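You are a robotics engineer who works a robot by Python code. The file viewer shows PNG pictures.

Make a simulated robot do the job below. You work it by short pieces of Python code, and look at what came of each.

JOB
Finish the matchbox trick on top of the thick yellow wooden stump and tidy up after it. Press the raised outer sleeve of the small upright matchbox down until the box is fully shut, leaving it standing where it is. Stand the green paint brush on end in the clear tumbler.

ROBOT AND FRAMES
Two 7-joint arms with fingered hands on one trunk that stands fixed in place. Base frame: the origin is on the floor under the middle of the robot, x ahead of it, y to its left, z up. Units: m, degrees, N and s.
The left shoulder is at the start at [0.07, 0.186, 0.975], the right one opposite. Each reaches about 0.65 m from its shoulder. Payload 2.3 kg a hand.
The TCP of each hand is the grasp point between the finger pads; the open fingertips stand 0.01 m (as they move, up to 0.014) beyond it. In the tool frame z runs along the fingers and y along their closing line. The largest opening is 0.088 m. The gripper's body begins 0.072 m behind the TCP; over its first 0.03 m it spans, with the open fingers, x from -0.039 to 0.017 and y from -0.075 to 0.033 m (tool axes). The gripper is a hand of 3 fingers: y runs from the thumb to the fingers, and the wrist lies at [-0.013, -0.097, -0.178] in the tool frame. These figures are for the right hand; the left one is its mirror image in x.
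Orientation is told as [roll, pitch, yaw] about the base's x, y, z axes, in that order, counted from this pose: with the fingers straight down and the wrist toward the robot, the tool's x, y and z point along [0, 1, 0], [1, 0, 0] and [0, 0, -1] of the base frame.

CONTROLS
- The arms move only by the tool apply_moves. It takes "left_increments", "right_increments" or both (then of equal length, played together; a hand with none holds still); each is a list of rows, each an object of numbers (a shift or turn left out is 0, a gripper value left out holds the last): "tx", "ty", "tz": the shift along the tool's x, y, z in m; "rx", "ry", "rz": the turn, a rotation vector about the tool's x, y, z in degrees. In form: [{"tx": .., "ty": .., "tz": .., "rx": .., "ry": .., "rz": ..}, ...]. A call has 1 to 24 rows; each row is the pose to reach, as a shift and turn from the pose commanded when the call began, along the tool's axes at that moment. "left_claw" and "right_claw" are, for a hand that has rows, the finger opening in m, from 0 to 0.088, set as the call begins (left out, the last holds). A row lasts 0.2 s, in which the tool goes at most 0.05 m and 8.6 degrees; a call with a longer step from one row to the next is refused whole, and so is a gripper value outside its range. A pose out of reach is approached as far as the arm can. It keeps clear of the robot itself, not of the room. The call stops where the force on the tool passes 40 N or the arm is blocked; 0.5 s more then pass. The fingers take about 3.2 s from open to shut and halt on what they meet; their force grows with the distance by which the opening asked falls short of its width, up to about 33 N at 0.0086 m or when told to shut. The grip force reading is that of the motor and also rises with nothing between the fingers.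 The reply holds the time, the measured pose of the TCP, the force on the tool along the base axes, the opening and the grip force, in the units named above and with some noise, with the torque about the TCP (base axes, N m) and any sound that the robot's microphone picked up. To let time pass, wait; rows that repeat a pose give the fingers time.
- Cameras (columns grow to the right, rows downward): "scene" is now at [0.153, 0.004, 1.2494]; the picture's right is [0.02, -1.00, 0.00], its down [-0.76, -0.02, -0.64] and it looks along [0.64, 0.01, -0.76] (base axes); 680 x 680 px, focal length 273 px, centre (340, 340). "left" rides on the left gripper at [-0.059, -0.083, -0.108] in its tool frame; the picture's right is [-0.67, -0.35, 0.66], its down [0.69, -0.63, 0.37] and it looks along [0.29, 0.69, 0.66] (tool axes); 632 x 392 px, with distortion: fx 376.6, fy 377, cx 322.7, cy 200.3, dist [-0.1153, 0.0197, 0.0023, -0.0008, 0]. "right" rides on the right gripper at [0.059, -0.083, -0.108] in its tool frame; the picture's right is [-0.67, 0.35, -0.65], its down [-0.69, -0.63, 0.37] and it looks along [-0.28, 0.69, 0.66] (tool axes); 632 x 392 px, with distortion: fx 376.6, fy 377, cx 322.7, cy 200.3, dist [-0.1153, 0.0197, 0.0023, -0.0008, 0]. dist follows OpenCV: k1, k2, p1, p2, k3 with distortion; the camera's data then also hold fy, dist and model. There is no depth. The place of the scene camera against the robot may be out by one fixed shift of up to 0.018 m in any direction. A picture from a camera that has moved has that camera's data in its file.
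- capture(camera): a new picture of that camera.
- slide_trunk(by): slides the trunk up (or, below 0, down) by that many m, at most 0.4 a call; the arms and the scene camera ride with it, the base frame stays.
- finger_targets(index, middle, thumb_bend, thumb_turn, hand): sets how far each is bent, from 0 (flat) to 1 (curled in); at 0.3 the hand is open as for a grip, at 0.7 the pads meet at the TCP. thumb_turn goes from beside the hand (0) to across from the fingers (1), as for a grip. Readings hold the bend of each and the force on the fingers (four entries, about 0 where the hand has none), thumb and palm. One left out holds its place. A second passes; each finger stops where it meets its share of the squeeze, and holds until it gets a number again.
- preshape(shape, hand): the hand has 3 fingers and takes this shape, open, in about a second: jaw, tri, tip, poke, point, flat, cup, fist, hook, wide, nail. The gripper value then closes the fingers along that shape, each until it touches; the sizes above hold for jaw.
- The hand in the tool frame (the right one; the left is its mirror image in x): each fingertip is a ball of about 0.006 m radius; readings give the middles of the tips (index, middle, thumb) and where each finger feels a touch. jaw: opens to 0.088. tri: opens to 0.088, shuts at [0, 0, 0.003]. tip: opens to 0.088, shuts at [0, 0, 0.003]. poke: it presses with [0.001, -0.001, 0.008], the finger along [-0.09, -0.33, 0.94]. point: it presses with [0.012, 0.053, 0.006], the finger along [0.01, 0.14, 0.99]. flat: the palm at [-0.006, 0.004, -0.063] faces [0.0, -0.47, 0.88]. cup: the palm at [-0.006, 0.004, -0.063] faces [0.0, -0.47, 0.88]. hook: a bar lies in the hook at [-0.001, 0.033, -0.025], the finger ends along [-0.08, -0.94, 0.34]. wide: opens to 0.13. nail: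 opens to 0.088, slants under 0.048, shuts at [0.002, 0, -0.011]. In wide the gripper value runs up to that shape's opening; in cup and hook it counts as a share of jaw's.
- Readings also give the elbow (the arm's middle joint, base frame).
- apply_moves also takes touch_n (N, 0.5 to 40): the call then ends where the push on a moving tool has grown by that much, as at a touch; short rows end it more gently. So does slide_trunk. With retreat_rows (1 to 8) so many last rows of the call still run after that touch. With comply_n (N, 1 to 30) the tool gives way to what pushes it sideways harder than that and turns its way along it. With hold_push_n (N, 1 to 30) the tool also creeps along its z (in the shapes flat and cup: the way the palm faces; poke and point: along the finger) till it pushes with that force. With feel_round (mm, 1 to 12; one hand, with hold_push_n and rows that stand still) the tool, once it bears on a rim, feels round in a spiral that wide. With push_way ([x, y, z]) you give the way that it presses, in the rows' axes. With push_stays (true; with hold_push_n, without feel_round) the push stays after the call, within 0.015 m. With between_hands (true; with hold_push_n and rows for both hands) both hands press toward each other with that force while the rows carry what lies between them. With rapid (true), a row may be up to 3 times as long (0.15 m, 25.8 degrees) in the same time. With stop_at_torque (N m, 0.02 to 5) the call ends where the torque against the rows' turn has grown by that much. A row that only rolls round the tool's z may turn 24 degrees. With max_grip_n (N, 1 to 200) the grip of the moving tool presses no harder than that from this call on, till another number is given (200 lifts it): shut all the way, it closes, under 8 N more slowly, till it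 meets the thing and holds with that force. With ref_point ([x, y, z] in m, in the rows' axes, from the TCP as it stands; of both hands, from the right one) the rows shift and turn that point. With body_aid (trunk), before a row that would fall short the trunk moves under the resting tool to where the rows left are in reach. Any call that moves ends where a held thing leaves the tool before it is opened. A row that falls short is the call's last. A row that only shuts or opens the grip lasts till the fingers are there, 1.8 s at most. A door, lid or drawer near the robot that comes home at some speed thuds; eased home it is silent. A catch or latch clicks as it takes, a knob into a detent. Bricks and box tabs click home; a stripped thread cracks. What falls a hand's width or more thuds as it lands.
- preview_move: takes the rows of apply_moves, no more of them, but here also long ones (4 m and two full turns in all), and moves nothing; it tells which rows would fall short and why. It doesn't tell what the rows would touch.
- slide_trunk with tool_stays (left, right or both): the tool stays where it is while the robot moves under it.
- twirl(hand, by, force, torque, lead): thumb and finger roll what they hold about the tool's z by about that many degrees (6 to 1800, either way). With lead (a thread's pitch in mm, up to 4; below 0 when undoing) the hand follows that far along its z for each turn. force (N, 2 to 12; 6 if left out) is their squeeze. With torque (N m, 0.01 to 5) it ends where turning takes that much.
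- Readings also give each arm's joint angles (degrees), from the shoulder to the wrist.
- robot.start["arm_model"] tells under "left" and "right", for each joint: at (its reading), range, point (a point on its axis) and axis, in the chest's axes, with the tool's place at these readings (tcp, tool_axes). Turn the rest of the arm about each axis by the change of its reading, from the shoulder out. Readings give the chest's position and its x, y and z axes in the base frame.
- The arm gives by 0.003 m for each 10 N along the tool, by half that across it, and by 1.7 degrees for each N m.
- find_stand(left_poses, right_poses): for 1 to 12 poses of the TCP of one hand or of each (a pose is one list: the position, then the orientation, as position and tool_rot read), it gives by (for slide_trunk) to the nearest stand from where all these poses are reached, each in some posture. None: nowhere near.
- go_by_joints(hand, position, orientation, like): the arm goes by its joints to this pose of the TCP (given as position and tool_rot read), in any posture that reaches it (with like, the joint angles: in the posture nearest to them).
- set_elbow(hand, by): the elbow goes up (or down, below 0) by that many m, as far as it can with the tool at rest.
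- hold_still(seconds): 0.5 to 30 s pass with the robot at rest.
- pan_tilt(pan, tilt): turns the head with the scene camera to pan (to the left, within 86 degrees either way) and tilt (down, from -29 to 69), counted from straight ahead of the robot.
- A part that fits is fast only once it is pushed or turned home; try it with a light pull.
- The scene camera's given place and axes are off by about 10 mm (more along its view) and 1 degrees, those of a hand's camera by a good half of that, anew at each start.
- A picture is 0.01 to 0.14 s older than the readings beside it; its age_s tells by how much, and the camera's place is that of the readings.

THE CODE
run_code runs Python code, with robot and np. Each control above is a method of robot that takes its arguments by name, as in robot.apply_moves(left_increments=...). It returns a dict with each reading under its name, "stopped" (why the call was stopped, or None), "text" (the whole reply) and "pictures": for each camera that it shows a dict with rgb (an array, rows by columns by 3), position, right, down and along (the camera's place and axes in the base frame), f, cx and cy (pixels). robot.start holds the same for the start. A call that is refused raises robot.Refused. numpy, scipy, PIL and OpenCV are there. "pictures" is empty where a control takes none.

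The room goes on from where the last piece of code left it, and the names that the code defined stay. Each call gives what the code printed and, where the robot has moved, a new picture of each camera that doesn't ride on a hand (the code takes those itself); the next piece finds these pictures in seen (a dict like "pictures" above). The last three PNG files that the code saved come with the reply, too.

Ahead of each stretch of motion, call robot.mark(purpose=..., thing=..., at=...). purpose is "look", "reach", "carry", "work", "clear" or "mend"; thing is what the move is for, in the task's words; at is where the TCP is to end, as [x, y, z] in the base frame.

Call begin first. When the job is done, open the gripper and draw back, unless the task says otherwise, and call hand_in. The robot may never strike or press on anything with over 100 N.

Request:
begin()

```text
The code runs in /workdir/runs/start0.
t: 0.0
left_position: [0.3726, 0.2611, 0.8462]
left_tool_rot: [-0.2, 0.1, 0.0]
left_contact_force: [-0.2, 0.5, -0.2]
left_ft_torque: [0.02, 0.01, 0.03]
left_finger_gap: 0.0873
left_finger_force: 0.2
left_shape: jaw
left_bend: [0.3, 0.3, 0.3, 0.97]
left_finger forces: [0.0, 0.0, 0.0, 0.1, 0.0, 0.0]
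left_fingertips: [[-0.0052, 0.0494, 0.0013], [0.0087, 0.05, 0.0021], [-0.0002, -0.0494, 0.0003]]
left_joint angles: [169.8, 18.2, -16.4, 130.8, -18.1, 0.7, -6.2]
left_elbow: [0.1273, 0.2639, 1.1845]
right_position: [0.3594, -0.0718, 0.8365]
right_tool_rot: [-0.1, -0.1, 0.0]
right_contact_force: [-0.8, -0.4, -0.1]
right_ft_torque: [-0.04, 0.01, 0.02]
right_finger_gap: 0.0875
right_finger_force: 0.1
right_shape: jaw
right_bend: [0.3, 0.3, 0.3, 0.97]
right_finger forces: [0.0, 0.1, 0.0, 0.0, 0.0, 0.0]
right_fingertips: [[0.0049, 0.0492, 0.0023], [-0.0092, 0.0499, 0.0033], [-0.0004, -0.05, 0.0018]]
right_joint angles: [162.1, -3.0, 29.4, 133.1, 77.7, 22.6, -56.6]
right_elbow: [0.1594, -0.1656, 1.1865]
trunk travel left (down, up): [-0.533, 0.307]
chest position: [0.003, 0.0021, 0.975]
chest axes: [[1.0, 0.0002, -0.0034], [-0.0002, 1.0, -0.0014], [0.0034, 0.0014, 1.0]]
head pan, tilt: [1.3, 49.7]
at 0 s; pictures: scene
```

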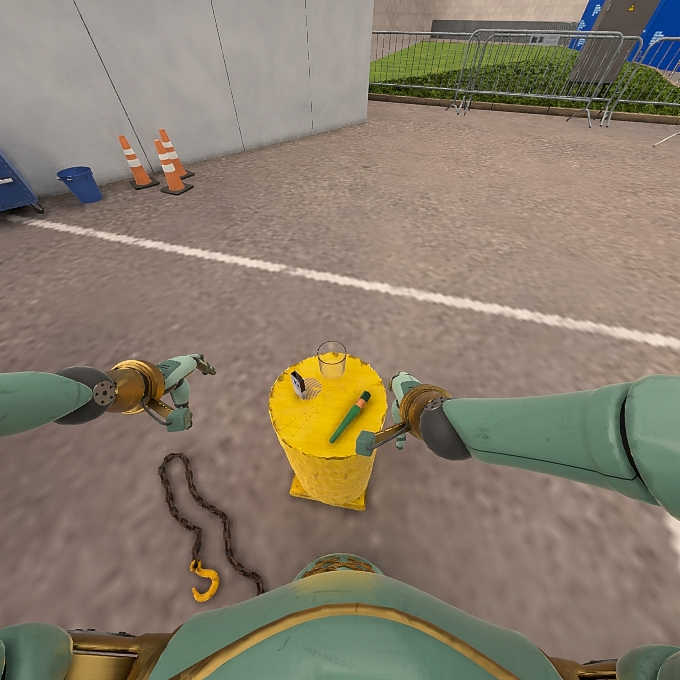

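```python
from PIL import Image
import cv2
print(robot.start.keys())
print(robot.start['arm_model'])
P={}
for c in ['scene','left','right']:
    r=robot.capture(camera=c)
    p=r['pictures'][c]; P[c]=p
    print(c,{k:v for k,v in p.items() if k!='rgb'})
Image.fromarray(P['scene']['rgb']).crop((250,320,420,520)).resize((1020,1200),Image.BICUBIC).save('a.png')
Image.fromarray(P['left']['rgb']).resize((1264,784),Image.BICUBIC).save('b.png')
Image.fromarray(P['right']['rgb']).resize((1264,784),Image.BICUBIC).save('c.png')
```

```text
dict_keys(['stopped', 'text', 't', 'left_position', 'left_tool_rot', 'left_contact_force', 'left_ft_torque', 'left_finger_gap', 'left_finger_force', 'left_shape', 'left_bend', 'left_finger forces', 'left_fingertips', 'left_joint angles', 'left_elbow', 'right_position', 'right_tool_rot', 'right_contact_force', 'right_ft_torque', 'right_finger_gap', 'right_finger_force', 'right_shape', 'right_bend', 'right_finger forces', 'right_fingertips', 'right_joint angles', 'right_elbow', 'trunk travel left (down, up)', 'chest position', 'chest axes', 'head pan, tilt', 'pictures', 'arm_model'])
{'left': {'at': [169.8, 18.2, -16.38, 130.76, -18.09, 0.73, -6.21], 'range': [[-66.0, 170.0], [-23.0, 147.0], [-147.0, 147.0], [2.0, 144.0], [-164.0, 164.0], [-115.0, 115.0], [-172.0, 172.0]], 'point': [[0.0667, 0.1308, 0.0001], [0.0667, 0.1846, 0.0002], [0.078, 0.2059, 0.0644], [0.1258, 0.2619, 0.2085], [0.183, 0.2714, 0.1668], [0.2686, 0.2714, 0.0515], [0.302, 0.2715, 0.0078]], 'axis': [[0.0, -1.0, -0.0014], [-0.9848, -0.0002, 0.1737], [-0.165, -0.311, -0.936], [-0.3297, 0.9118, -0.2449], [-0.5963, -0.0001, 0.8027], [0.0861, -0.9942, 0.0639], [-0.6065, -0.0014, 0.7951]], 'slides': [False, False, False, False, False, False, False], 'tcp': [0.3666, 0.259, -0.1258], 'tool_axes':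 [[-0.0001, 1.0, 0.0017], [1.0, 0.0001, 0.0059], [0.0059, 0.0017, -1.0]]}, 'right': {'at': [162.06, -3.03, 29.38, 133.13, 77.72, 22.6, -56.63], 'range': [[-66.0, 170.0], [-23.0, 147.0], [-147.0, 147.0], [2.0, 144.0], [-164.0, 164.0], [-115.0, 115.0], [-172.0, 172.0]], 'point': [[0.0667, -0.1336, -0.0002], [0.0667, -0.1873, -0.0003], [0.0876, -0.1838, 0.065], [0.1552, -0.1643, 0.2106], [0.1998, -0.1339, 0.1638], [0.2561, -0.0875, 0.0401], [0.2894, -0.0874, -0.0036]], 'axis': [[0.0, -1.0, -0.0014], [0.9524, 0.0004, -0.3048], [0.3044, 0.0514, 0.9512], [-0.4813, 0.87, 0.1069], [0.3918, 0.3226, -0.8616], [-0.6638, -0.5493, -0.5076], [0.6066, 0.0016, -0.795]], 'slides': [False, False, False, False, False, False, False], 'tcp': [0.354, -0.0745, -0.1371], 'tool_axes': [[-0.0003, 1.0, 0.0018], [1.0, 0.0003, 0.006], [0.006, 0.0018, -1.0]]}}
scene {'position': array([0.153 , 0.004 , 1.2494]), 'right': array([ 0.0232, -0.9997,  0.0013]), 'down': array([-0.7643, -0.0186, -0.6446]), 'along': array([ 0.6444,  0.0139, -0.7645]), 'f': 273.0, 'cx': 340.0, 'cy': 340.0, 'age_s': 0.041}
left {'position': array([0.2897, 0.2023, 0.9538]), 'right': array([-0.3499, -0.6708, -0.6539]), 'down': array([-0.6298,  0.6852, -0.3659]), 'along': array([ 0.6934,  0.2838, -0.6622]), 'f': 376.6, 'cx': 322.7, 'cy': 200.3, 'fy': 377.0, 'dist': array([-0.1153,  0.0197,  0.0023, -0.0008,  0.    ]), 'model': 'radial', 'age_s': 0.032}
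right {'position': array([ 0.2773, -0.0138,  0.9437]), 'right': array([ 0.3499, -0.6699,  0.6548]), 'down': array([-0.6292, -0.686 , -0.3655]), 'along': array([ 0.6941, -0.2841, -0.6614]), 'f': 376.6, 'cx': 322.7, 'cy': 200.3, 'fy': 377.0, 'dist': array([-0.1153,  0.0197,  0.0023, -0.0008,  0.    ]), 'model': 'radial', 'age_s': 0.04}
at 0 s; pictures: a.png, b.png, c.png
```

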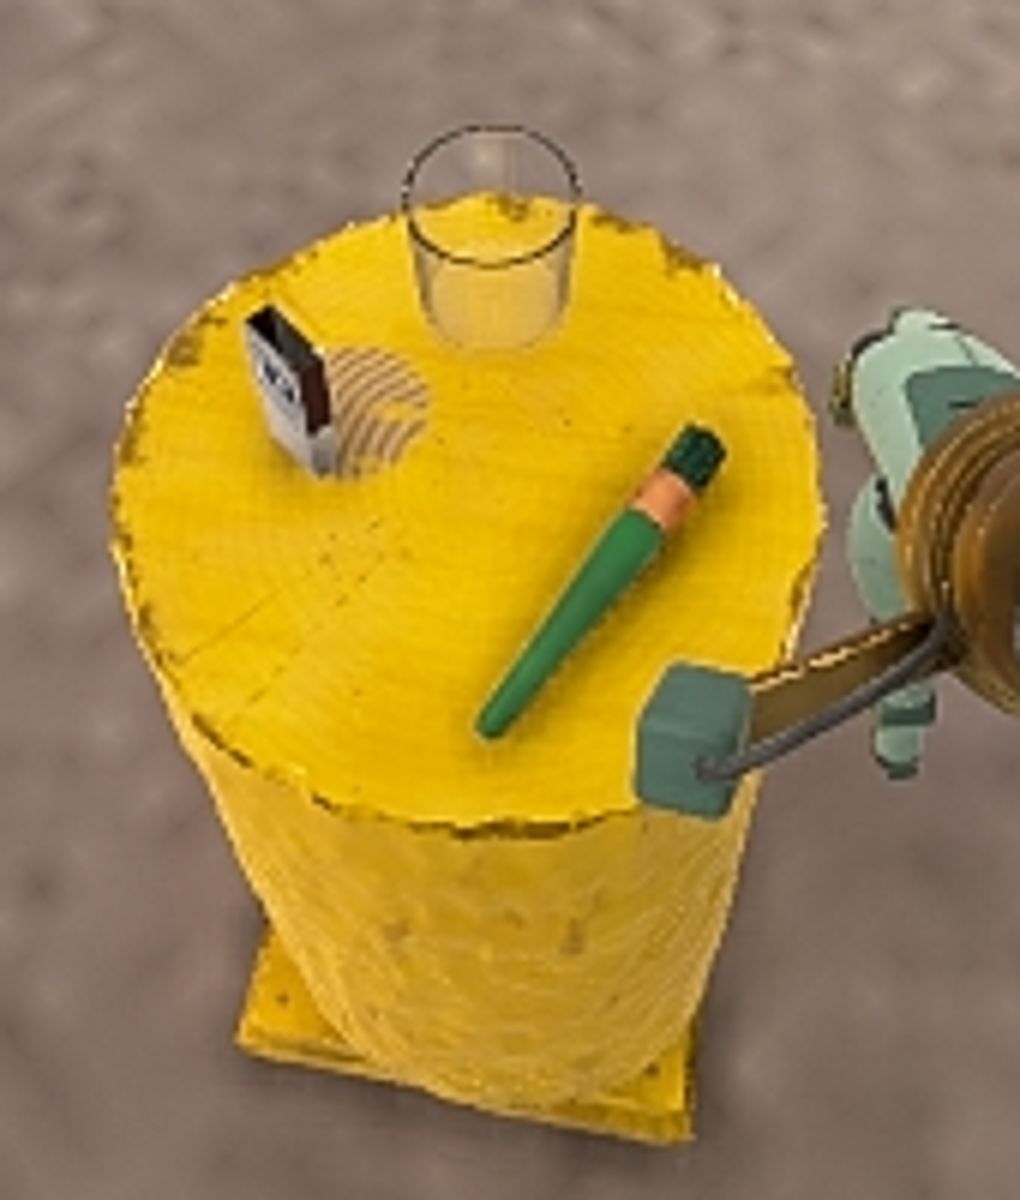

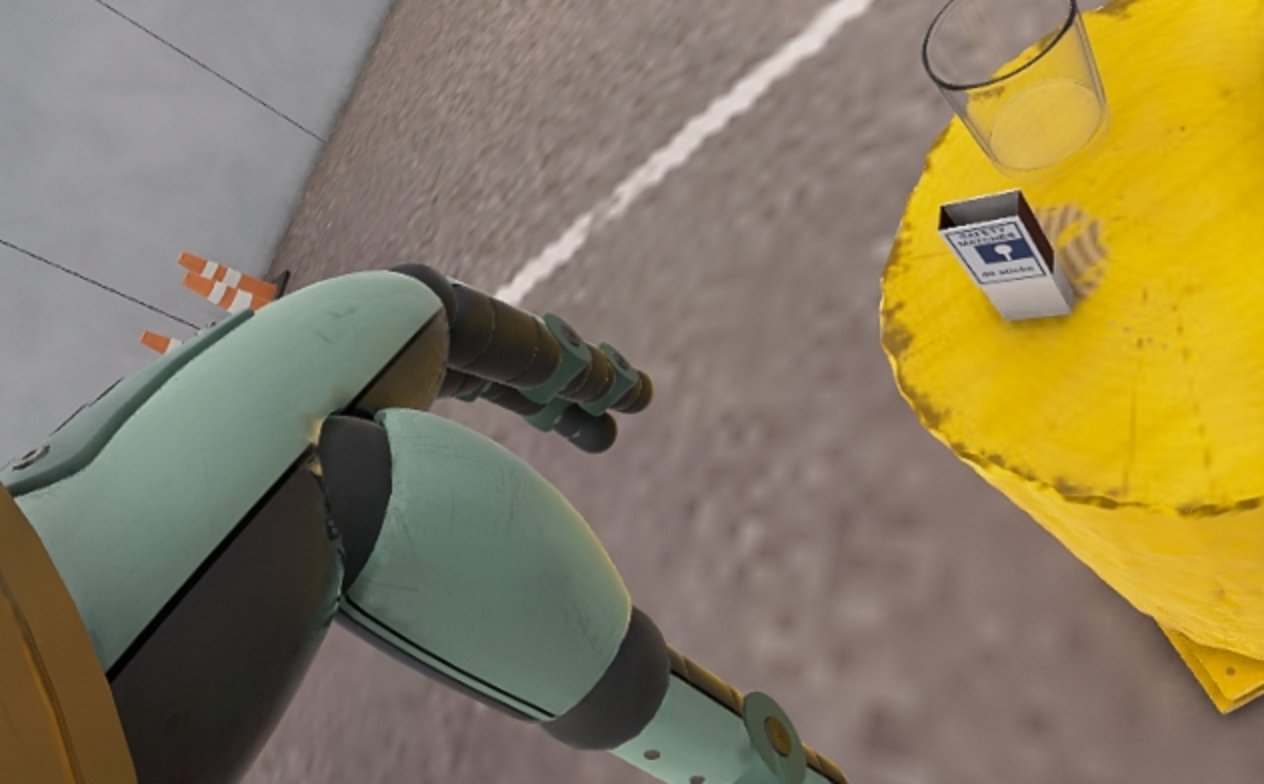

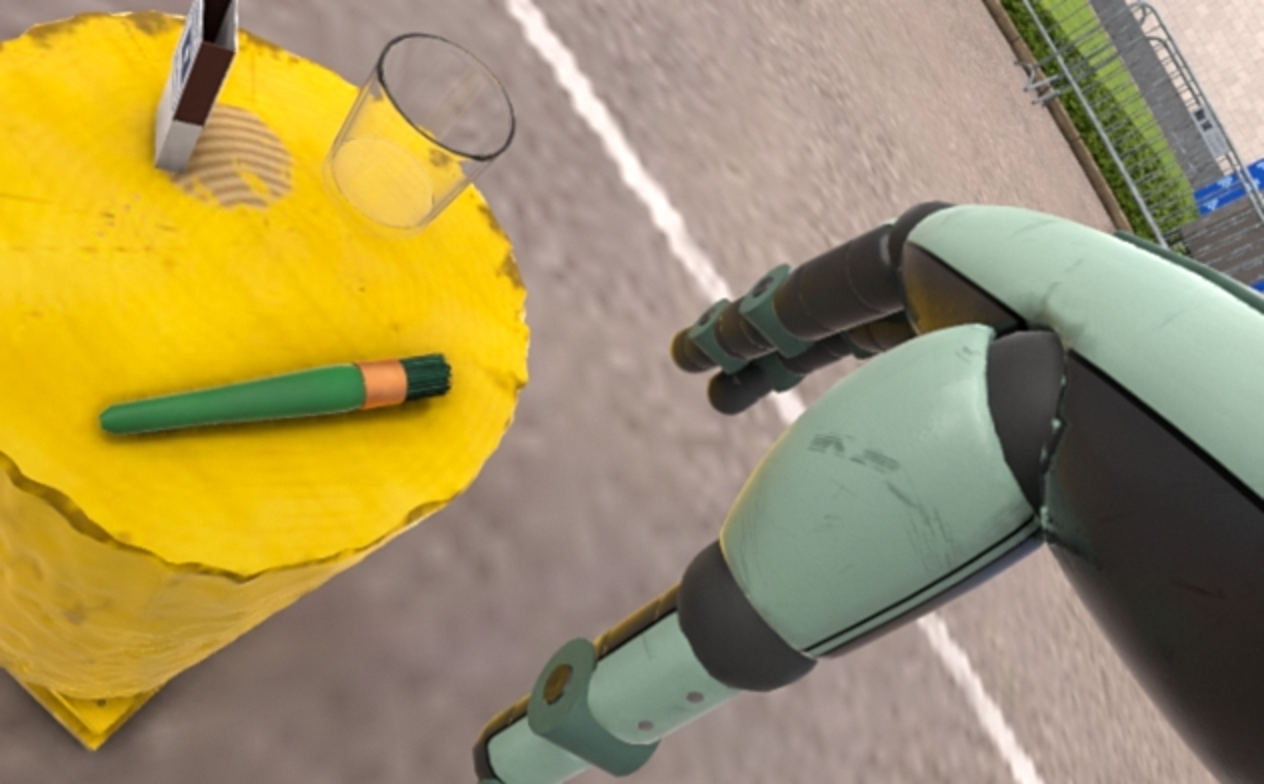

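```python
from PIL import ImageDraw
def crop(p,box,s,name=None,marks=(),step=10):
    rgb=p['rgb'] if isinstance(p,dict) else p
    x0,y0,x1,y1=box
    im=Image.fromarray(rgb).crop(box).resize(((x1-x0)*s,(y1-y0)*s),Image.BICUBIC)
    d=ImageDraw.Draw(im)
    for x in range((x0//step+1)*step,x1,step):
        X=(x-x0+0.5)*s; d.line([X,0,X,8],fill=(255,0,0)); d.text((X+2,8),str(x),fill=(255,0,0))
    for y in range((y0//step+1)*step,y1,step):
        Y=(y-y0+0.5)*s; d.line([0,Y,8,Y],fill=(255,0,0)); d.text((10,Y-4),str(y),fill=(255,0,0))
    for m in marks:
        X=(m[0]-x0+0.5)*s;Y=(m[1]-y0+0.5)*s
        d.ellipse([X-2,Y-2,X+2,Y+2],outline=(255,0,255),fill=(255,0,255))
    if name: im.save(name)
    return im
def ray(p,uv):
    if 'dist' in p:
        K=np.array([[p['f'],0,p['cx']],[0,p['fy'],p['cy']],[0,0,1]])
        n=cv2.undistortPointsIter(np.array([[uv]],float),K,np.array(p['dist']),None,None,(cv2.TERM_CRITERIA_COUNT|cv2.TERM_CRITERIA_EPS,100,1e-10))[0,0] if hasattr(cv2,'undistortPointsIter') else cv2.undistortPoints(np.array([[uv]],float),K,np.array(p['dist']))[0,0]
    else: n=((uv[0]-p['cx'])/p['f'],(uv[1]-p['cy'])/p['f'])
    d=p['right']*n[0]+p['down']*n[1]+p['along']
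    return np.array(p['position']),d/np.linalg.norm(d)
def proj(p,X):
    X=np.atleast_2d(X)-p['position']
    c=np.stack([X@p['right'],X@p['down'],X@p['along']],1)
    x=c[:,0]/c[:,2];y=c[:,1]/c[:,2]
    if 'dist' in p:
        k1,k2,p1,p2,k3=p['dist'];r2=x*x+y*y;g=1+k1*r2+k2*r2*r2+k3*r2**3
        x,y=x*g+2*p1*x*y+p2*(r2+2*x*x),y*g+p1*(r2+2*y*y)+2*p2*x*y
    return np.stack([x*p['f']+p['cx'],y*p.get('fy',p['f'])+p['cy']],1)
def tri(obs):
    A=np.zeros((3,3));b=np.zeros(3);R=[]
    for p,uv in obs:
        o,d=ray(p,uv);M=np.eye(3)-np.outer(d,d);A+=M;b+=M@o;R.append((o,M))
    X=np.linalg.solve(A,b)
    return X.round(4),[round(float(np.linalg.norm(M@(X-o))),4) for o,M in R]
def onz(p,uv,z):
    o,d=ray(p,uv);return o+d*(z-o[2])/d[2]
def avg(cam,n=6):
    L=[robot.capture(camera=cam)['pictures'][cam] for i in range(n)]
    p=dict(L[-1]);p['rgb']=np.mean([l['rgb'].astype(float) for l in L],0).round().astype(np.uint8)
    for k in ['position','right','down','along']: p[k]=np.mean([l[k] for l in L],0)
    return p
P={c:avg(c) for c in ['scene','left','right']}
crop(P['scene'],(280,330,380,450),10,'a.png')
crop(P['left'],(450,0,570,170),7,'b.png')
crop(P['right'],(40,0,270,230),5,'c.png')
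```

```text
at 0 s; pictures: a.png, b.png, c.png
```

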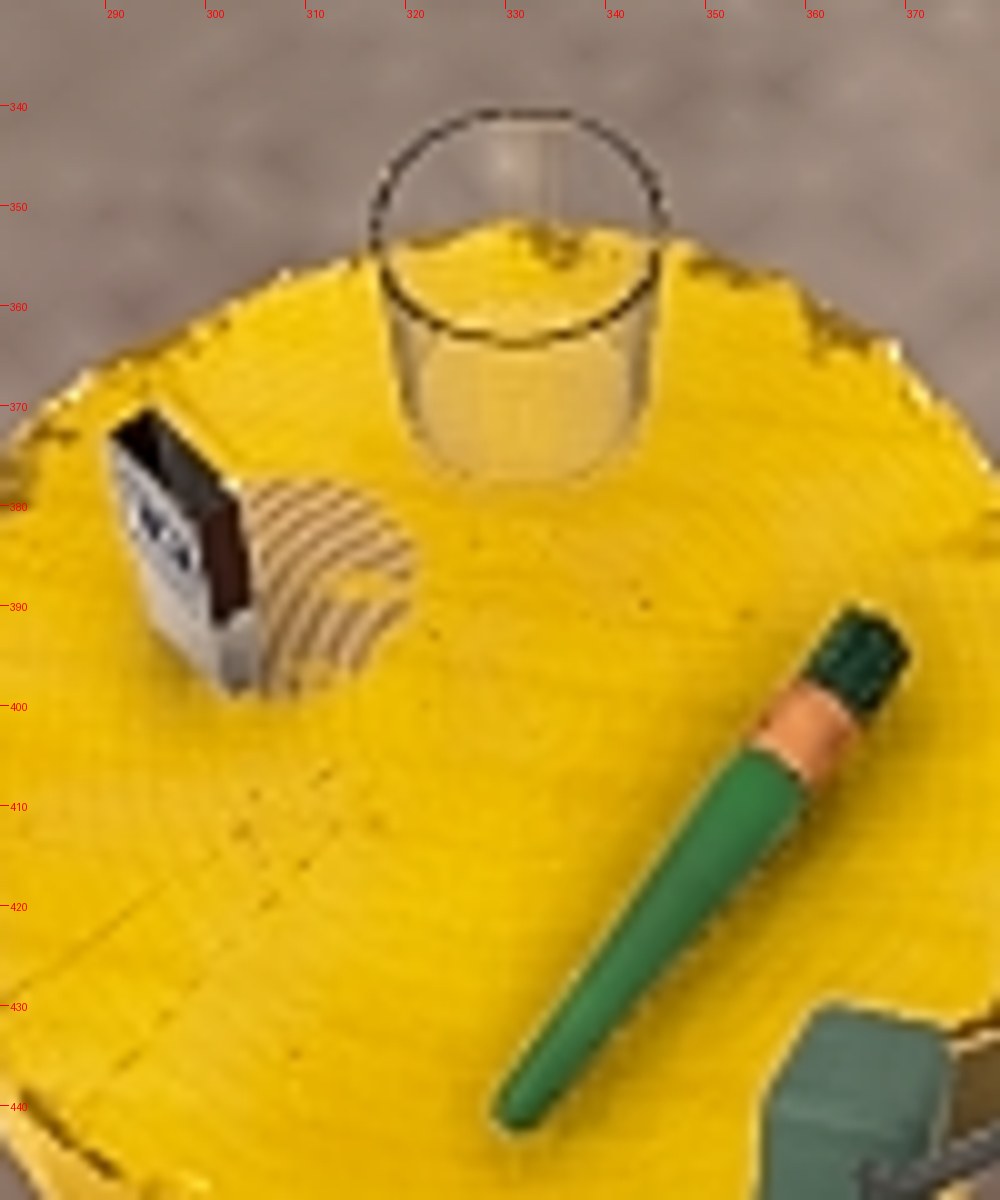

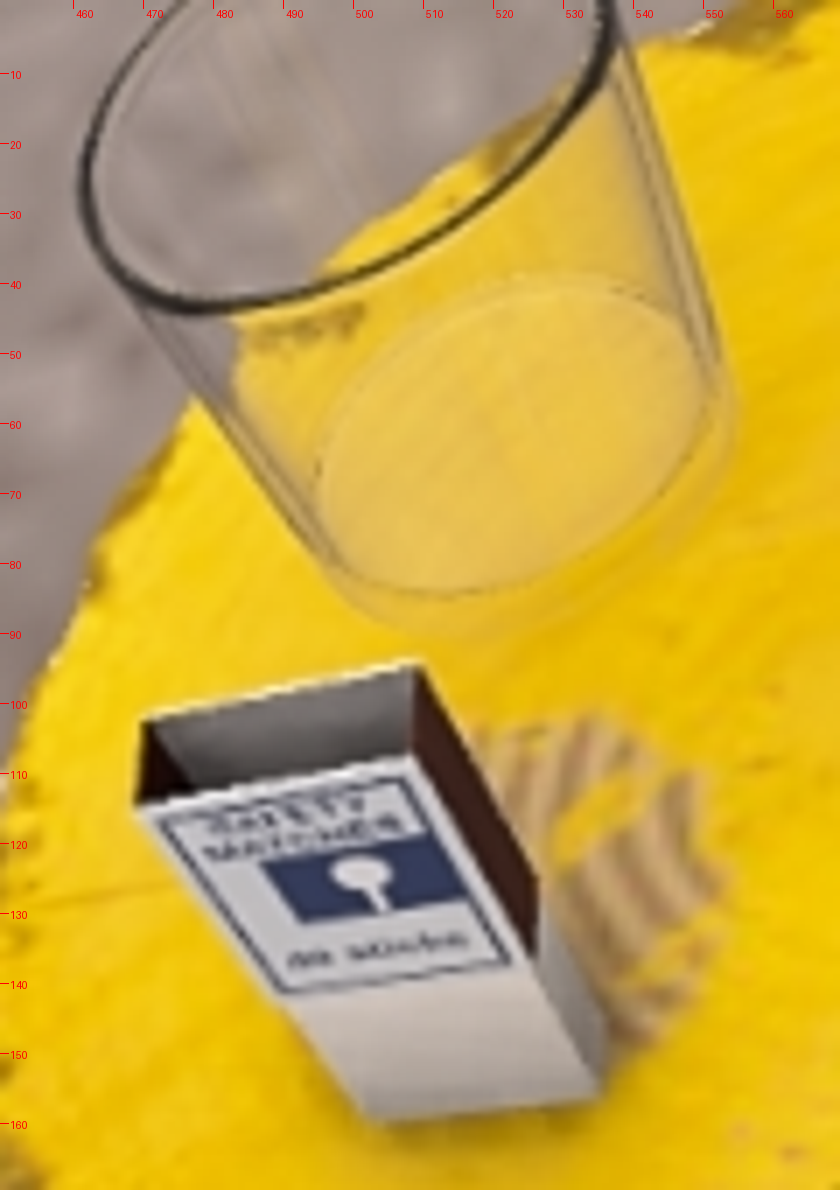

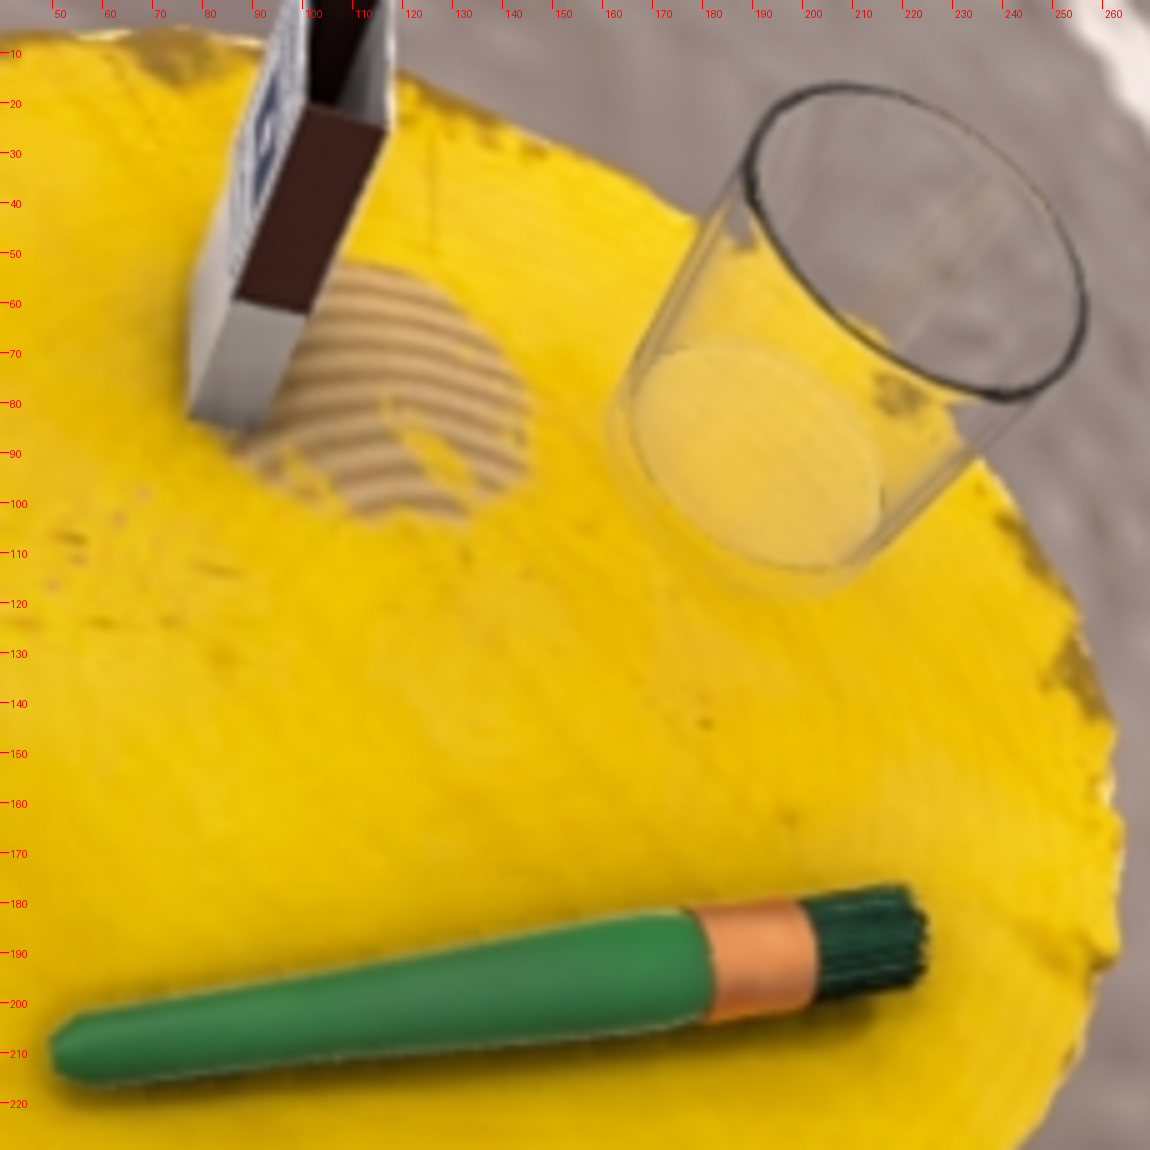

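```python
S,L,R=P['scene'],P['left'],P['right']
F={'A':[(L,(468.8,114.5)),(S,(290.2,372.7))],
'D':[(L,(469.9,102.1)),(S,(294.7,370))],
'B':[(L,(508.4,107.4)),(R,(100.5,19.5)),(S,(299.2,381.7))],
'C':[(L,(509.2,94.1)),(R,(117.5,25.1)),(S,(303.3,378.7))],
'B1':[(L,(525.6,137.4)),(R,(86.1,59.3)),(S,(301.2,392))],
'C1':[(L,(526.6,124.9)),(R,(100.9,62.7)),(S,(304.7,390))],
'B2':[(L,(535.6,156.2)),(R,(77.1,82.5)),(S,(302,399.2))],
'tumb_in':[(L,(522.8,61.5)),(R,(191,90.3))],
'tumb_rim':[(R,(222.5,48)),(S,(331.2,352.3))],
'spot':[(L,(591.5,64)),(R,(180.7,144)),(S,(344,389.8))],
'htip':[(R,(52,209.5)),(S,(330.7,441.5))],
'fer':[(R,(190,191.5)),(S,(359.8,402.7))],
'bris':[(R,(221,186.5)),(S,(367,392.5))],
}
for k,o in F.items():
    print(k,tri(o), tri(o[:2]) if len(o)>2 else '')
print(np.array(P['left']['position']),P['right']['position'])
```

```text
A (array([0.5564, 0.1468, 0.6331]), [0.0017, 0.0017]) 
D (array([0.5654, 0.136 , 0.6344]), [0.0025, 0.0025]) 
B (array([0.5014, 0.1228, 0.6808]), [0.0093, 0.011, 0.013]) (array([0.5007, 0.1295, 0.6841]), [0.0075, 0.0075])
C (array([0.5112, 0.1133, 0.6799]), [0.0087, 0.0109, 0.0124]) (array([0.5106, 0.1197, 0.6833]), [0.0074, 0.0074])
B1 (array([0.5028, 0.1234, 0.6269]), [0.009, 0.0107, 0.0123]) (array([0.5012, 0.1295, 0.6314]), [0.0074, 0.0074])
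C1 (array([0.5102, 0.114 , 0.6282]), [0.0081, 0.0109, 0.0119]) (array([0.5097, 0.1199, 0.6323]), [0.0073, 0.0073])
B2 (array([0.5025, 0.1245, 0.5891]), [0.0088, 0.0107, 0.0116]) (array([0.5009, 0.1302, 0.5941]), [0.0077, 0.0077])
tumb_in (array([0.5945, 0.0564, 0.6026]), [0.0082, 0.0082]) 
tumb_rim (array([0.548 , 0.0387, 0.7304]), [0.0059, 0.0059]) 
spot (array([0.5411, 0.0117, 0.5809]), [0.0076, 0.0129, 0.0117]) (array([0.5369, 0.0191, 0.5908]), [0.0083, 0.0083])
htip (array([0.3497, 0.0261, 0.7186]), [0.0063, 0.0063]) 
fer (array([ 0.4142, -0.0257,  0.7391]), [0.0056, 0.0056]) 
bris (array([ 0.4599, -0.0433,  0.7025]), [0.0072, 0.0072]) 
[0.2897 0.2023 0.9538] [ 0.2773 -0.0138  0.9437]
at 0 s; pictures: none, as the robot has not moved
```

```python
from scipy.spatial.transform import Rotation as Rot
R0=np.array([[0,1,0],[1,0,0],[0,0,-1]],float).T
def Rm(rpy): return Rot.from_euler('xyz',rpy,degrees=True).as_matrix()@R0
def rpy_of(Rt): return Rot.from_matrix(Rt@R0.T).as_euler('xyz',degrees=True)
st=robot.start
def tipsW(r,h):
    return np.array(r[h+'_position'])+np.array(r[h+'_fingertips'])@Rm(r[h+'_tool_rot']).T
for h in ['left','right']:
    print(h,proj(P[h],tipsW(st,h)),proj(S,tipsW(st,h)))
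    Rt=Rm(st[h+'_tool_rot']);p=P[h]
    print(Rt.T@(p['position']-st[h+'_position']),Rt.T@p['right'],Rt.T@p['down'],Rt.T@p['along'])
a=crop(L,(260,150,340,240),8,None,proj(L,tipsW(st,'left')))
b=crop(R,(320,130,400,220),8,None,proj(R,tipsW(st,'right')))
im=Image.new('RGB',(1280,720));im.paste(a,(0,0));im.paste(b,(640,0));im.save('a.png')
a=crop(S,(150,340,230,440),8,None,proj(S,np.vstack([tipsW(st,'left'),L['position']])))
b=crop(S,(345,360,425,460),8,None,proj(S,np.vstack([tipsW(st,'right'),R['position']])))
im=Image.new('RGB',(1280,800));im.paste(a,(0,0));im.paste(b,(640,0));im.save('b.png')
crop(R,(220,310,340,392),8,'c.png',proj(R,tipsW(st,'right')))
r=robot.capture(camera='left');print(r['text'],r.keys())
```

```text
left [[299.60835334 186.15621407]
 [281.88610655 205.89714268]
 [386.44214474 392.58521811]] [[201.79436762 368.36182378]
 [194.36763455 368.19606299]
 [175.93867826 421.04614603]]
[-0.05917473 -0.08308767 -0.10724924] [-0.66851125 -0.3487582   0.65684724] [ 0.68647689 -0.62916043  0.36460462] [0.28610555 0.6945547  0.65999411]
right [[343.49089072 187.24034226]
 [361.42916774 207.2667304 ]
 [253.45766513 396.79881106]] [[383.28231915 381.73636624]
 [391.18418325 381.85013854]
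 [391.91693192 437.74984958]]
[ 0.05781256 -0.08191278 -0.10744419] [-0.67104075  0.35104231 -0.65301812] [-0.68536296 -0.62983696  0.36559802] [-0.28294309  0.69294458  0.66310526]
taken dict_keys(['stopped', 'text', 'taken', 'pictures'])
at 0 s; pictures: a.png, b.png, c.png
```

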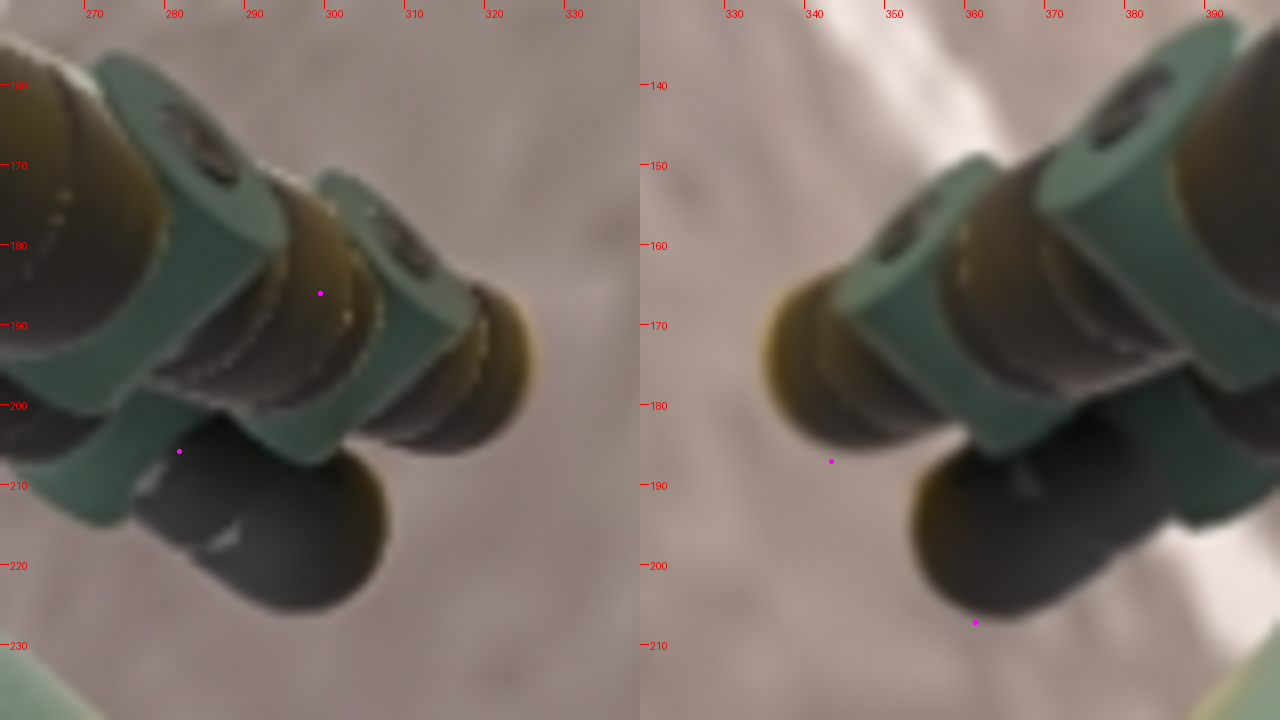

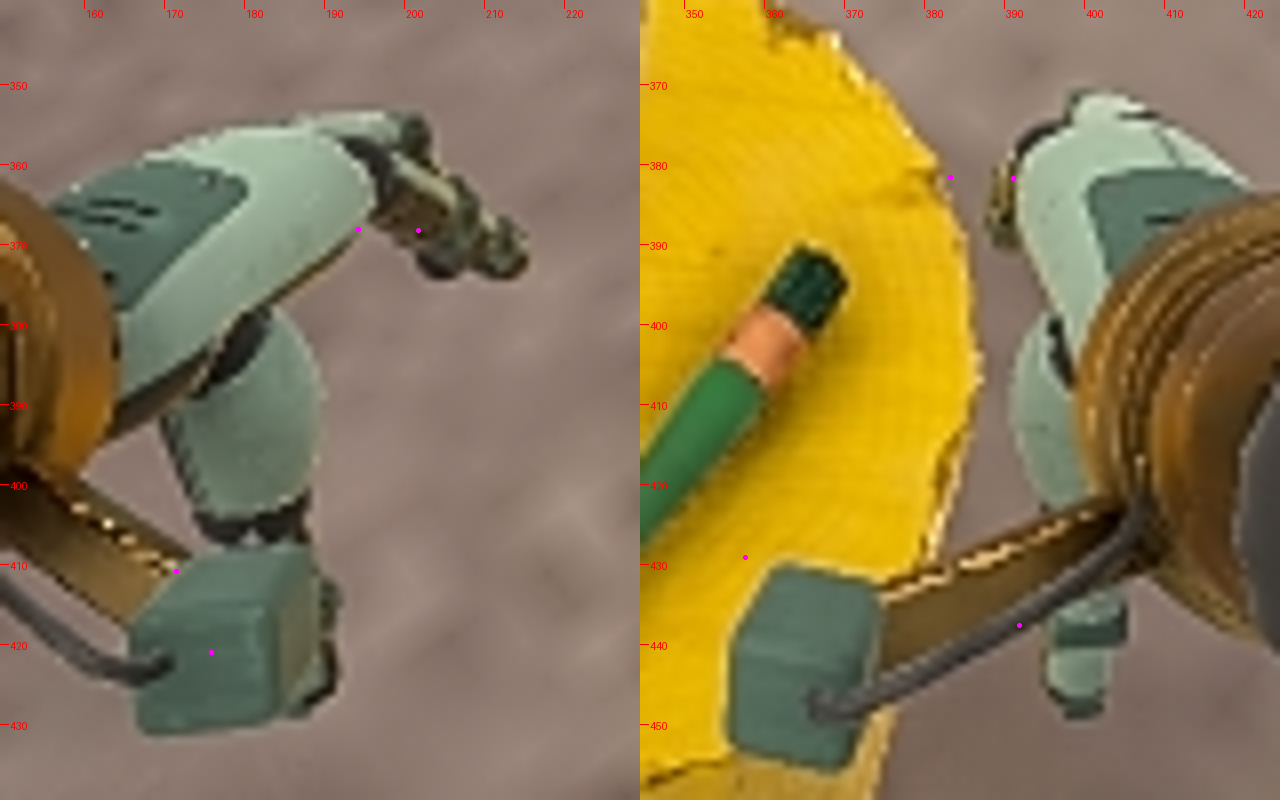

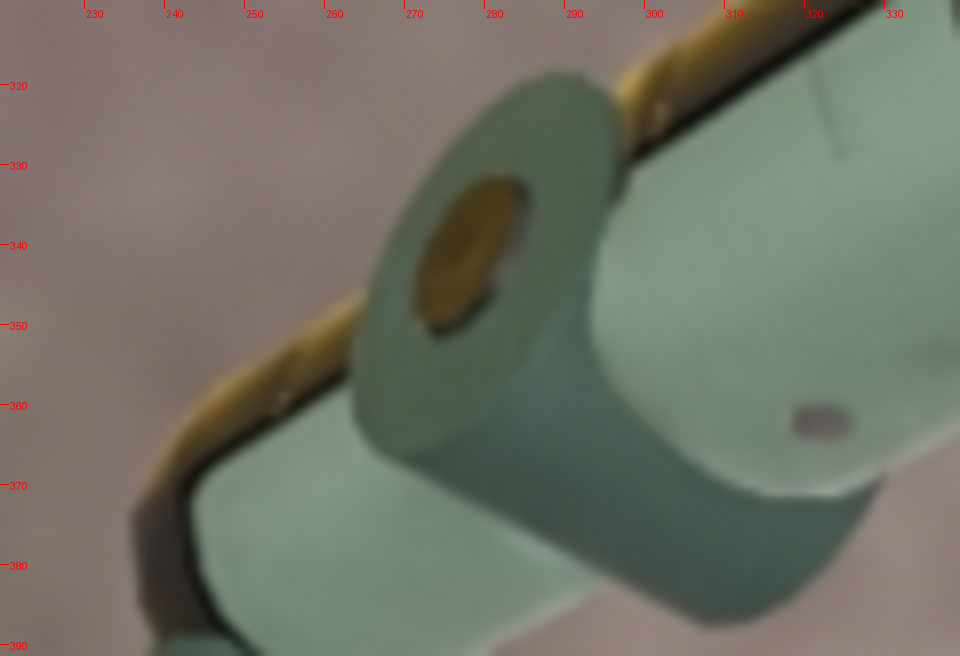

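```python
# warp the hand pictures into the scene camera's orientation to match far features
def warp_to(src,dst,box,s,z=None):
    x0,y0,x1,y1=box
    u,v=np.meshgrid(x0+(np.arange((x1-x0)*s)+.5)/s-.5,y0+(np.arange((y1-y0)*s)+.5)/s-.5)
    d=((u-dst['cx'])/dst['f'])[...,None]*dst['right']+((v-dst['cy'])/dst['f'])[...,None]*dst['down']+dst['along']
    X=dst['position']+d*((z-dst['position'][2])/d[...,2:3])
    uv=proj(src,X.reshape(-1,3)).reshape(*u.shape,2).astype(np.float32)
    return cv2.remap(src['rgb'],uv[...,0],uv[...,1],cv2.INTER_CUBIC)
def side(a,b,name):
    im=Image.new('RGB',(a.width+b.width,max(a.height,b.height)));im.paste(a,(0,0));im.paste(b,(a.width,0));im.save(name)
side(crop(S,(110,110,260,210),5),crop(L,(60,50,180,190),5),'a.png')
side(crop(S,(420,20,520,130),7),crop(R,(490,0,632,130),5),'b.png')
side(crop(L,(560,290,632,370),6),crop(R,(0,310,100,390),6),'c.png')
side(Image.open('c.png'),crop(S,(280,470,380,520),6),'c.png')
```

```text
at 0 s; pictures: a.png, b.png, c.png
```

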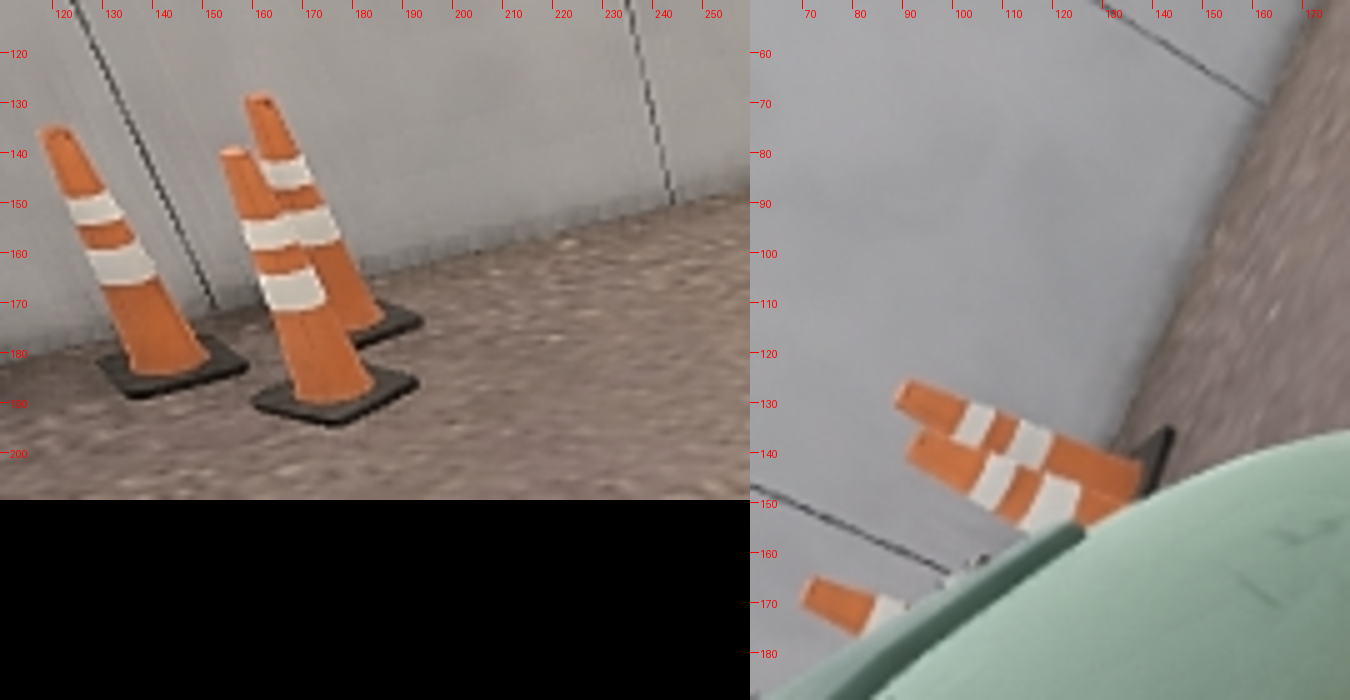

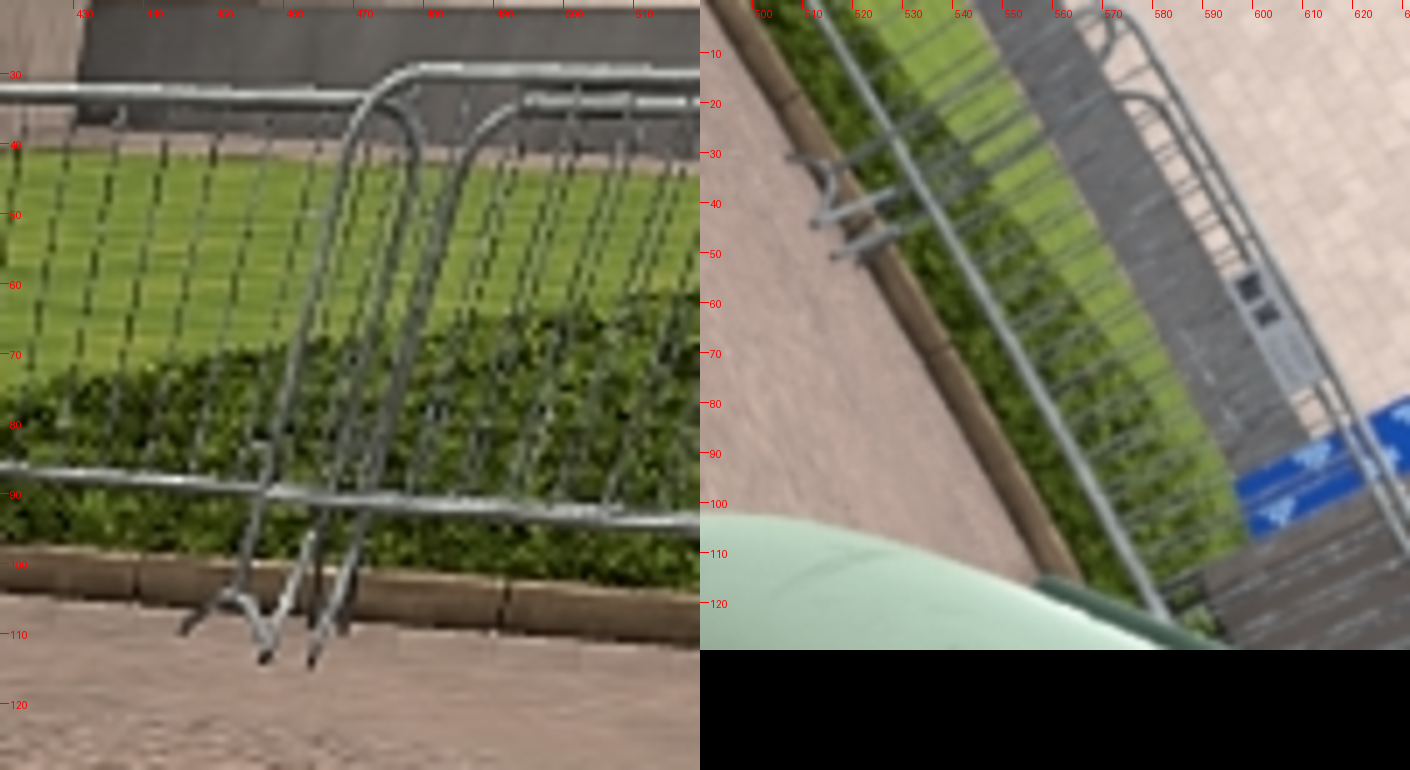

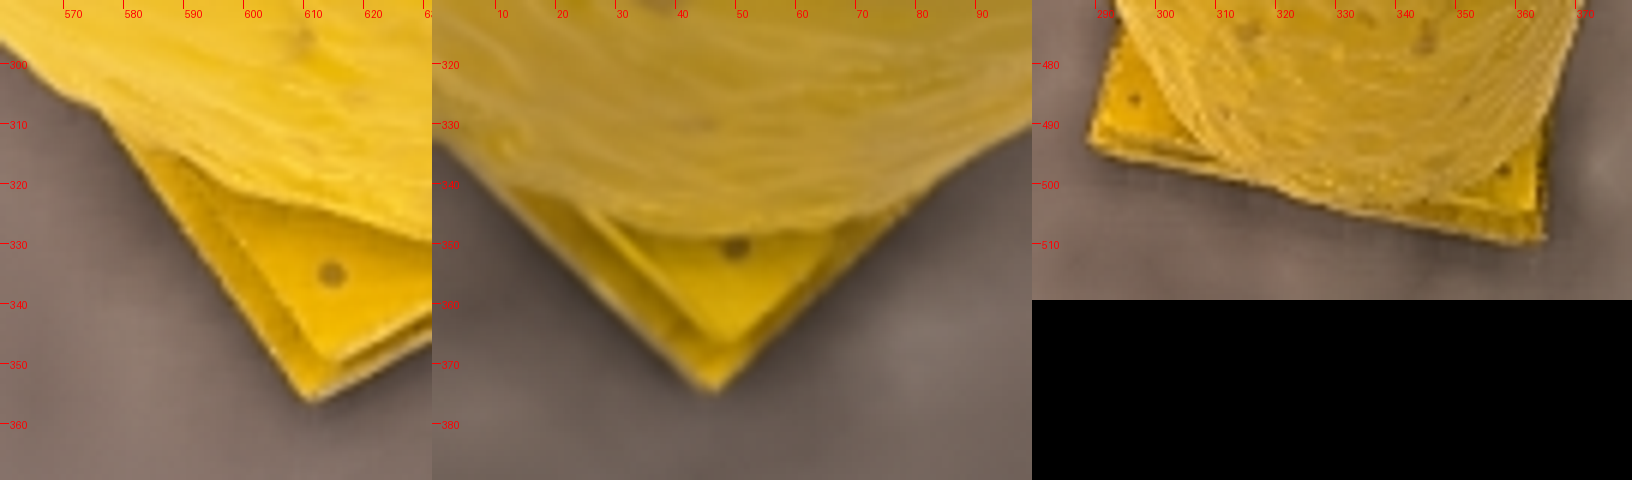

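```python
from scipy.optimize import least_squares
V={'S':('scene',S),'L':('left',L),'R':('right',R)}
def corr(p,e):
    C=np.stack([p['right'],p['down'],p['along']],1)
    U,_,Vt=np.linalg.svd(C);C=U@Vt
    q=dict(p);q['position']=p['position']+C@e[:3]
    C2=C@Rot.from_rotvec(e[3:]).as_matrix()
    q['right'],q['down'],q['along']=C2.T
    return q
OBS={k:[({id(S):'S',id(L):'L',id(R):'R'}[id(p)],uv) for p,uv in o] for k,o in F.items()}
OBS.update({'c1':[('S',(120.5,135.7)),('L',(70.7,167.3))],'c2':[('S',(161.3,128.7)),('L',(89.7,127.7))],'c3':[('S',(156.1,139.5)),('L',(91.7,137.7))],
'w':[('S',(244.3,150.5)),('L',(162.3,70.9))],'cb':[('S',(194.3,173.7)),('L',(143.9,134.5))],
'f1':[('S',(445.4,110.1)),('R',(506.7,30.9))],'f2':[('S',(457.1,114.2)),('R',(511.7,44.3))],'f3':[('S',(463.8,114.9)),('R',(515.7,50.9))],
'k1':[('S',(439.1,102.4)),('R',(506.9,19.9))],'k2':[('S',(491.2,106.4)),('R',(535.9,70.1))],
'b1':[('S',(296.7,486)),('L',(615,335.2))],'b2':[('S',(358.2,498)),('R',(50,350.8))]})
tl,tr=tipsW(st,'left'),tipsW(st,'right')
KN=[('L',tl[0],(314.9,195.0),1.5),('L',tl[1],(296.8,215.1),1.5),('R',tr[0],(346.4,174.6),1.5),('R',tr[1],(364.7,195.8),1.5),('R',tr[2],(256,378),4),
('S',tl[0],(213,371.5),1),('S',tl[1],(204.5,371.5),1),('S',tl[2],(187,424.5),1.5),('S',tr[0],(391,387),1.5),('S',tr[2],(399,445),1)]
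FLOOR=['w','f1','f2','f3']
def BA(extra=None,verbose=True):
    names=list(OBS);cams=['scene','left','right']
    E0=globals().get('E',{c:np.zeros(6) for c in cams})
    X0=[tri([(corr(V[v][1],E0[V[v][0]]),uv) for v,uv in OBS[n]])[0] for n in names]
    def res(x,show=False):
        E={c:x[6*i:6*i+6] for i,c in enumerate(cams)};X=dict(zip(names,x[18:].reshape(-1,3)))
        Q={v:corr(p,E[c]) for v,(c,p) in V.items()};r=[]
        for n in names:
            for v,uv in OBS[n]:
                d=proj(Q[v],X[n])[0]-uv; r+=list(d/0.6)
                if show and np.abs(d).max()>1: print('res',n,v,d.round(1))
        for v,Xk,uv,s in KN:
            d=proj(Q[v],Xk)[0]-uv; r+=list(d/s)
            if show: print('kn',v,d.round(1))
        for c in cams:
            r+=list(E[c][:3]/(0.012 if c=='scene' else 0.005))+list(E[c][3:]/np.radians(1 if c=='scene' else .6))
        for n in FLOOR: r.append(X[n][2]/0.02)
        for a,b in [('B','B1'),('C','C1')]: r+=list((X[a]-X[b])[:2]/0.0007)
        for a in 'ACD': r.append((X[a][2]-X['B'][2])/0.0005)
        r.append((X['b1'][2]-X['b2'][2])/0.002); r.append((X['spot'][2]-X['B2'][2])/0.001)
        if extra: r+=extra(X)
        return np.array(r)
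    s=least_squares(res,np.concatenate([np.concatenate([E0[c] for c in cams]),np.ravel(X0)]),loss='soft_l1',x_scale='jac')
    if verbose: res(s.x,True)
    cov=np.linalg.pinv(s.jac.T@s.jac);sd=np.sqrt(np.diag(cov))
    return {c:s.x[6*i:6*i+6] for i,c in enumerate(cams)},dict(zip(names,s.x[18:].reshape(-1,3))),dict(zip(names,sd[18:].reshape(-1,3)))
np.set_printoptions(suppress=True,precision=4,linewidth=160)
E,X,SD=BA()
for c in E: print(c,E[c][:3],np.degrees(E[c][3:]))
for n in X: print(n,X[n],SD[n])
```

```text
kn L [-0.2  0.5]
kn L [-0.1 -0.3]
kn R [0.2 0.3]
kn R [-0.2 -0.4]
kn R [0.7 1.7]
kn S [-0.8  0.3]
kn S [ 0.4 -0. ]
kn S [ 0.4 -0.6]
kn S [-0.3  1.1]
kn S [ 0.2 -0.6]
scene [-0.0118 -0.0119 -0.0065] [-0.1183 -0.4372 -0.932 ]
left [-0.0065 -0.0029 -0.0019] [ 0.492  -0.2189 -0.288 ]
right [-0.0009  0.0057  0.0006] [-0.0292 -0.158  -0.0357]
A [0.5329 0.154  0.6792] [0.0032 0.0013 0.0032]
D [0.5427 0.1443 0.6792] [0.0033 0.0013 0.0032]
B [0.5074 0.1286 0.6792] [0.003  0.0012 0.0032]
C [0.5169 0.1186 0.6792] [0.0031 0.0012 0.0032]
B1 [0.5076 0.1285 0.6257] [0.0031 0.0013 0.0038]
C1 [0.5166 0.1187 0.6263] [0.0032 0.0013 0.0038]
B2 [0.5076 0.1292 0.5871] [0.0034 0.0015 0.0044]
tumb_in [0.6026 0.0538 0.5976] [0.0043 0.0017 0.0045]
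tumb_rim [0.6072 0.0552 0.6725] [0.0063 0.0018 0.0054]
spot [0.5427 0.0158 0.5869] [0.0038 0.0017 0.0044]
htip [0.3914 0.0438 0.6035] [0.0048 0.0022 0.0123]
fer [ 0.5034 -0.0278  0.5903] [0.0093 0.0018 0.0141]
bris [ 0.532  -0.0482  0.596 ] [0.0088 0.0021 0.0117]
c1 [3.4265 2.3682 0.4617] [0.162  0.1165 0.0306]
c2 [3.7614 2.113  0.4502] [0.1768 0.1029 0.0309]
c3 [3.3213 1.9493 0.4622] [0.1419 0.0866 0.0277]
w [ 4.7084  1.5724 -0.0002] [0.1445 0.0533 0.0197]
cb [3.7578 1.9221 0.0121] [0.1962 0.1028 0.0544]
f1 [ 7.553  -1.8878  0.0014] [0.3285 0.0928 0.0191]
f2 [ 7.2096 -2.0449 -0.0016] [0.3007 0.0956 0.0191]
f3 [ 7.1565 -2.1642 -0.0003] [0.297  0.1002 0.019 ]
k1 [ 8.0099 -1.8333  0.05  ] [0.5268 0.1313 0.0588]
k2 [ 8.0232 -2.9745 -0.0036] [0.5445 0.2122 0.0631]
b1 [0.3994 0.1879 0.0787] [0.0056 0.0035 0.0217]
b2 [ 0.3684 -0.0516  0.0787] [0.0051 0.0043 0.0218]
at 0 s; pictures: none, as the robot has not moved
```

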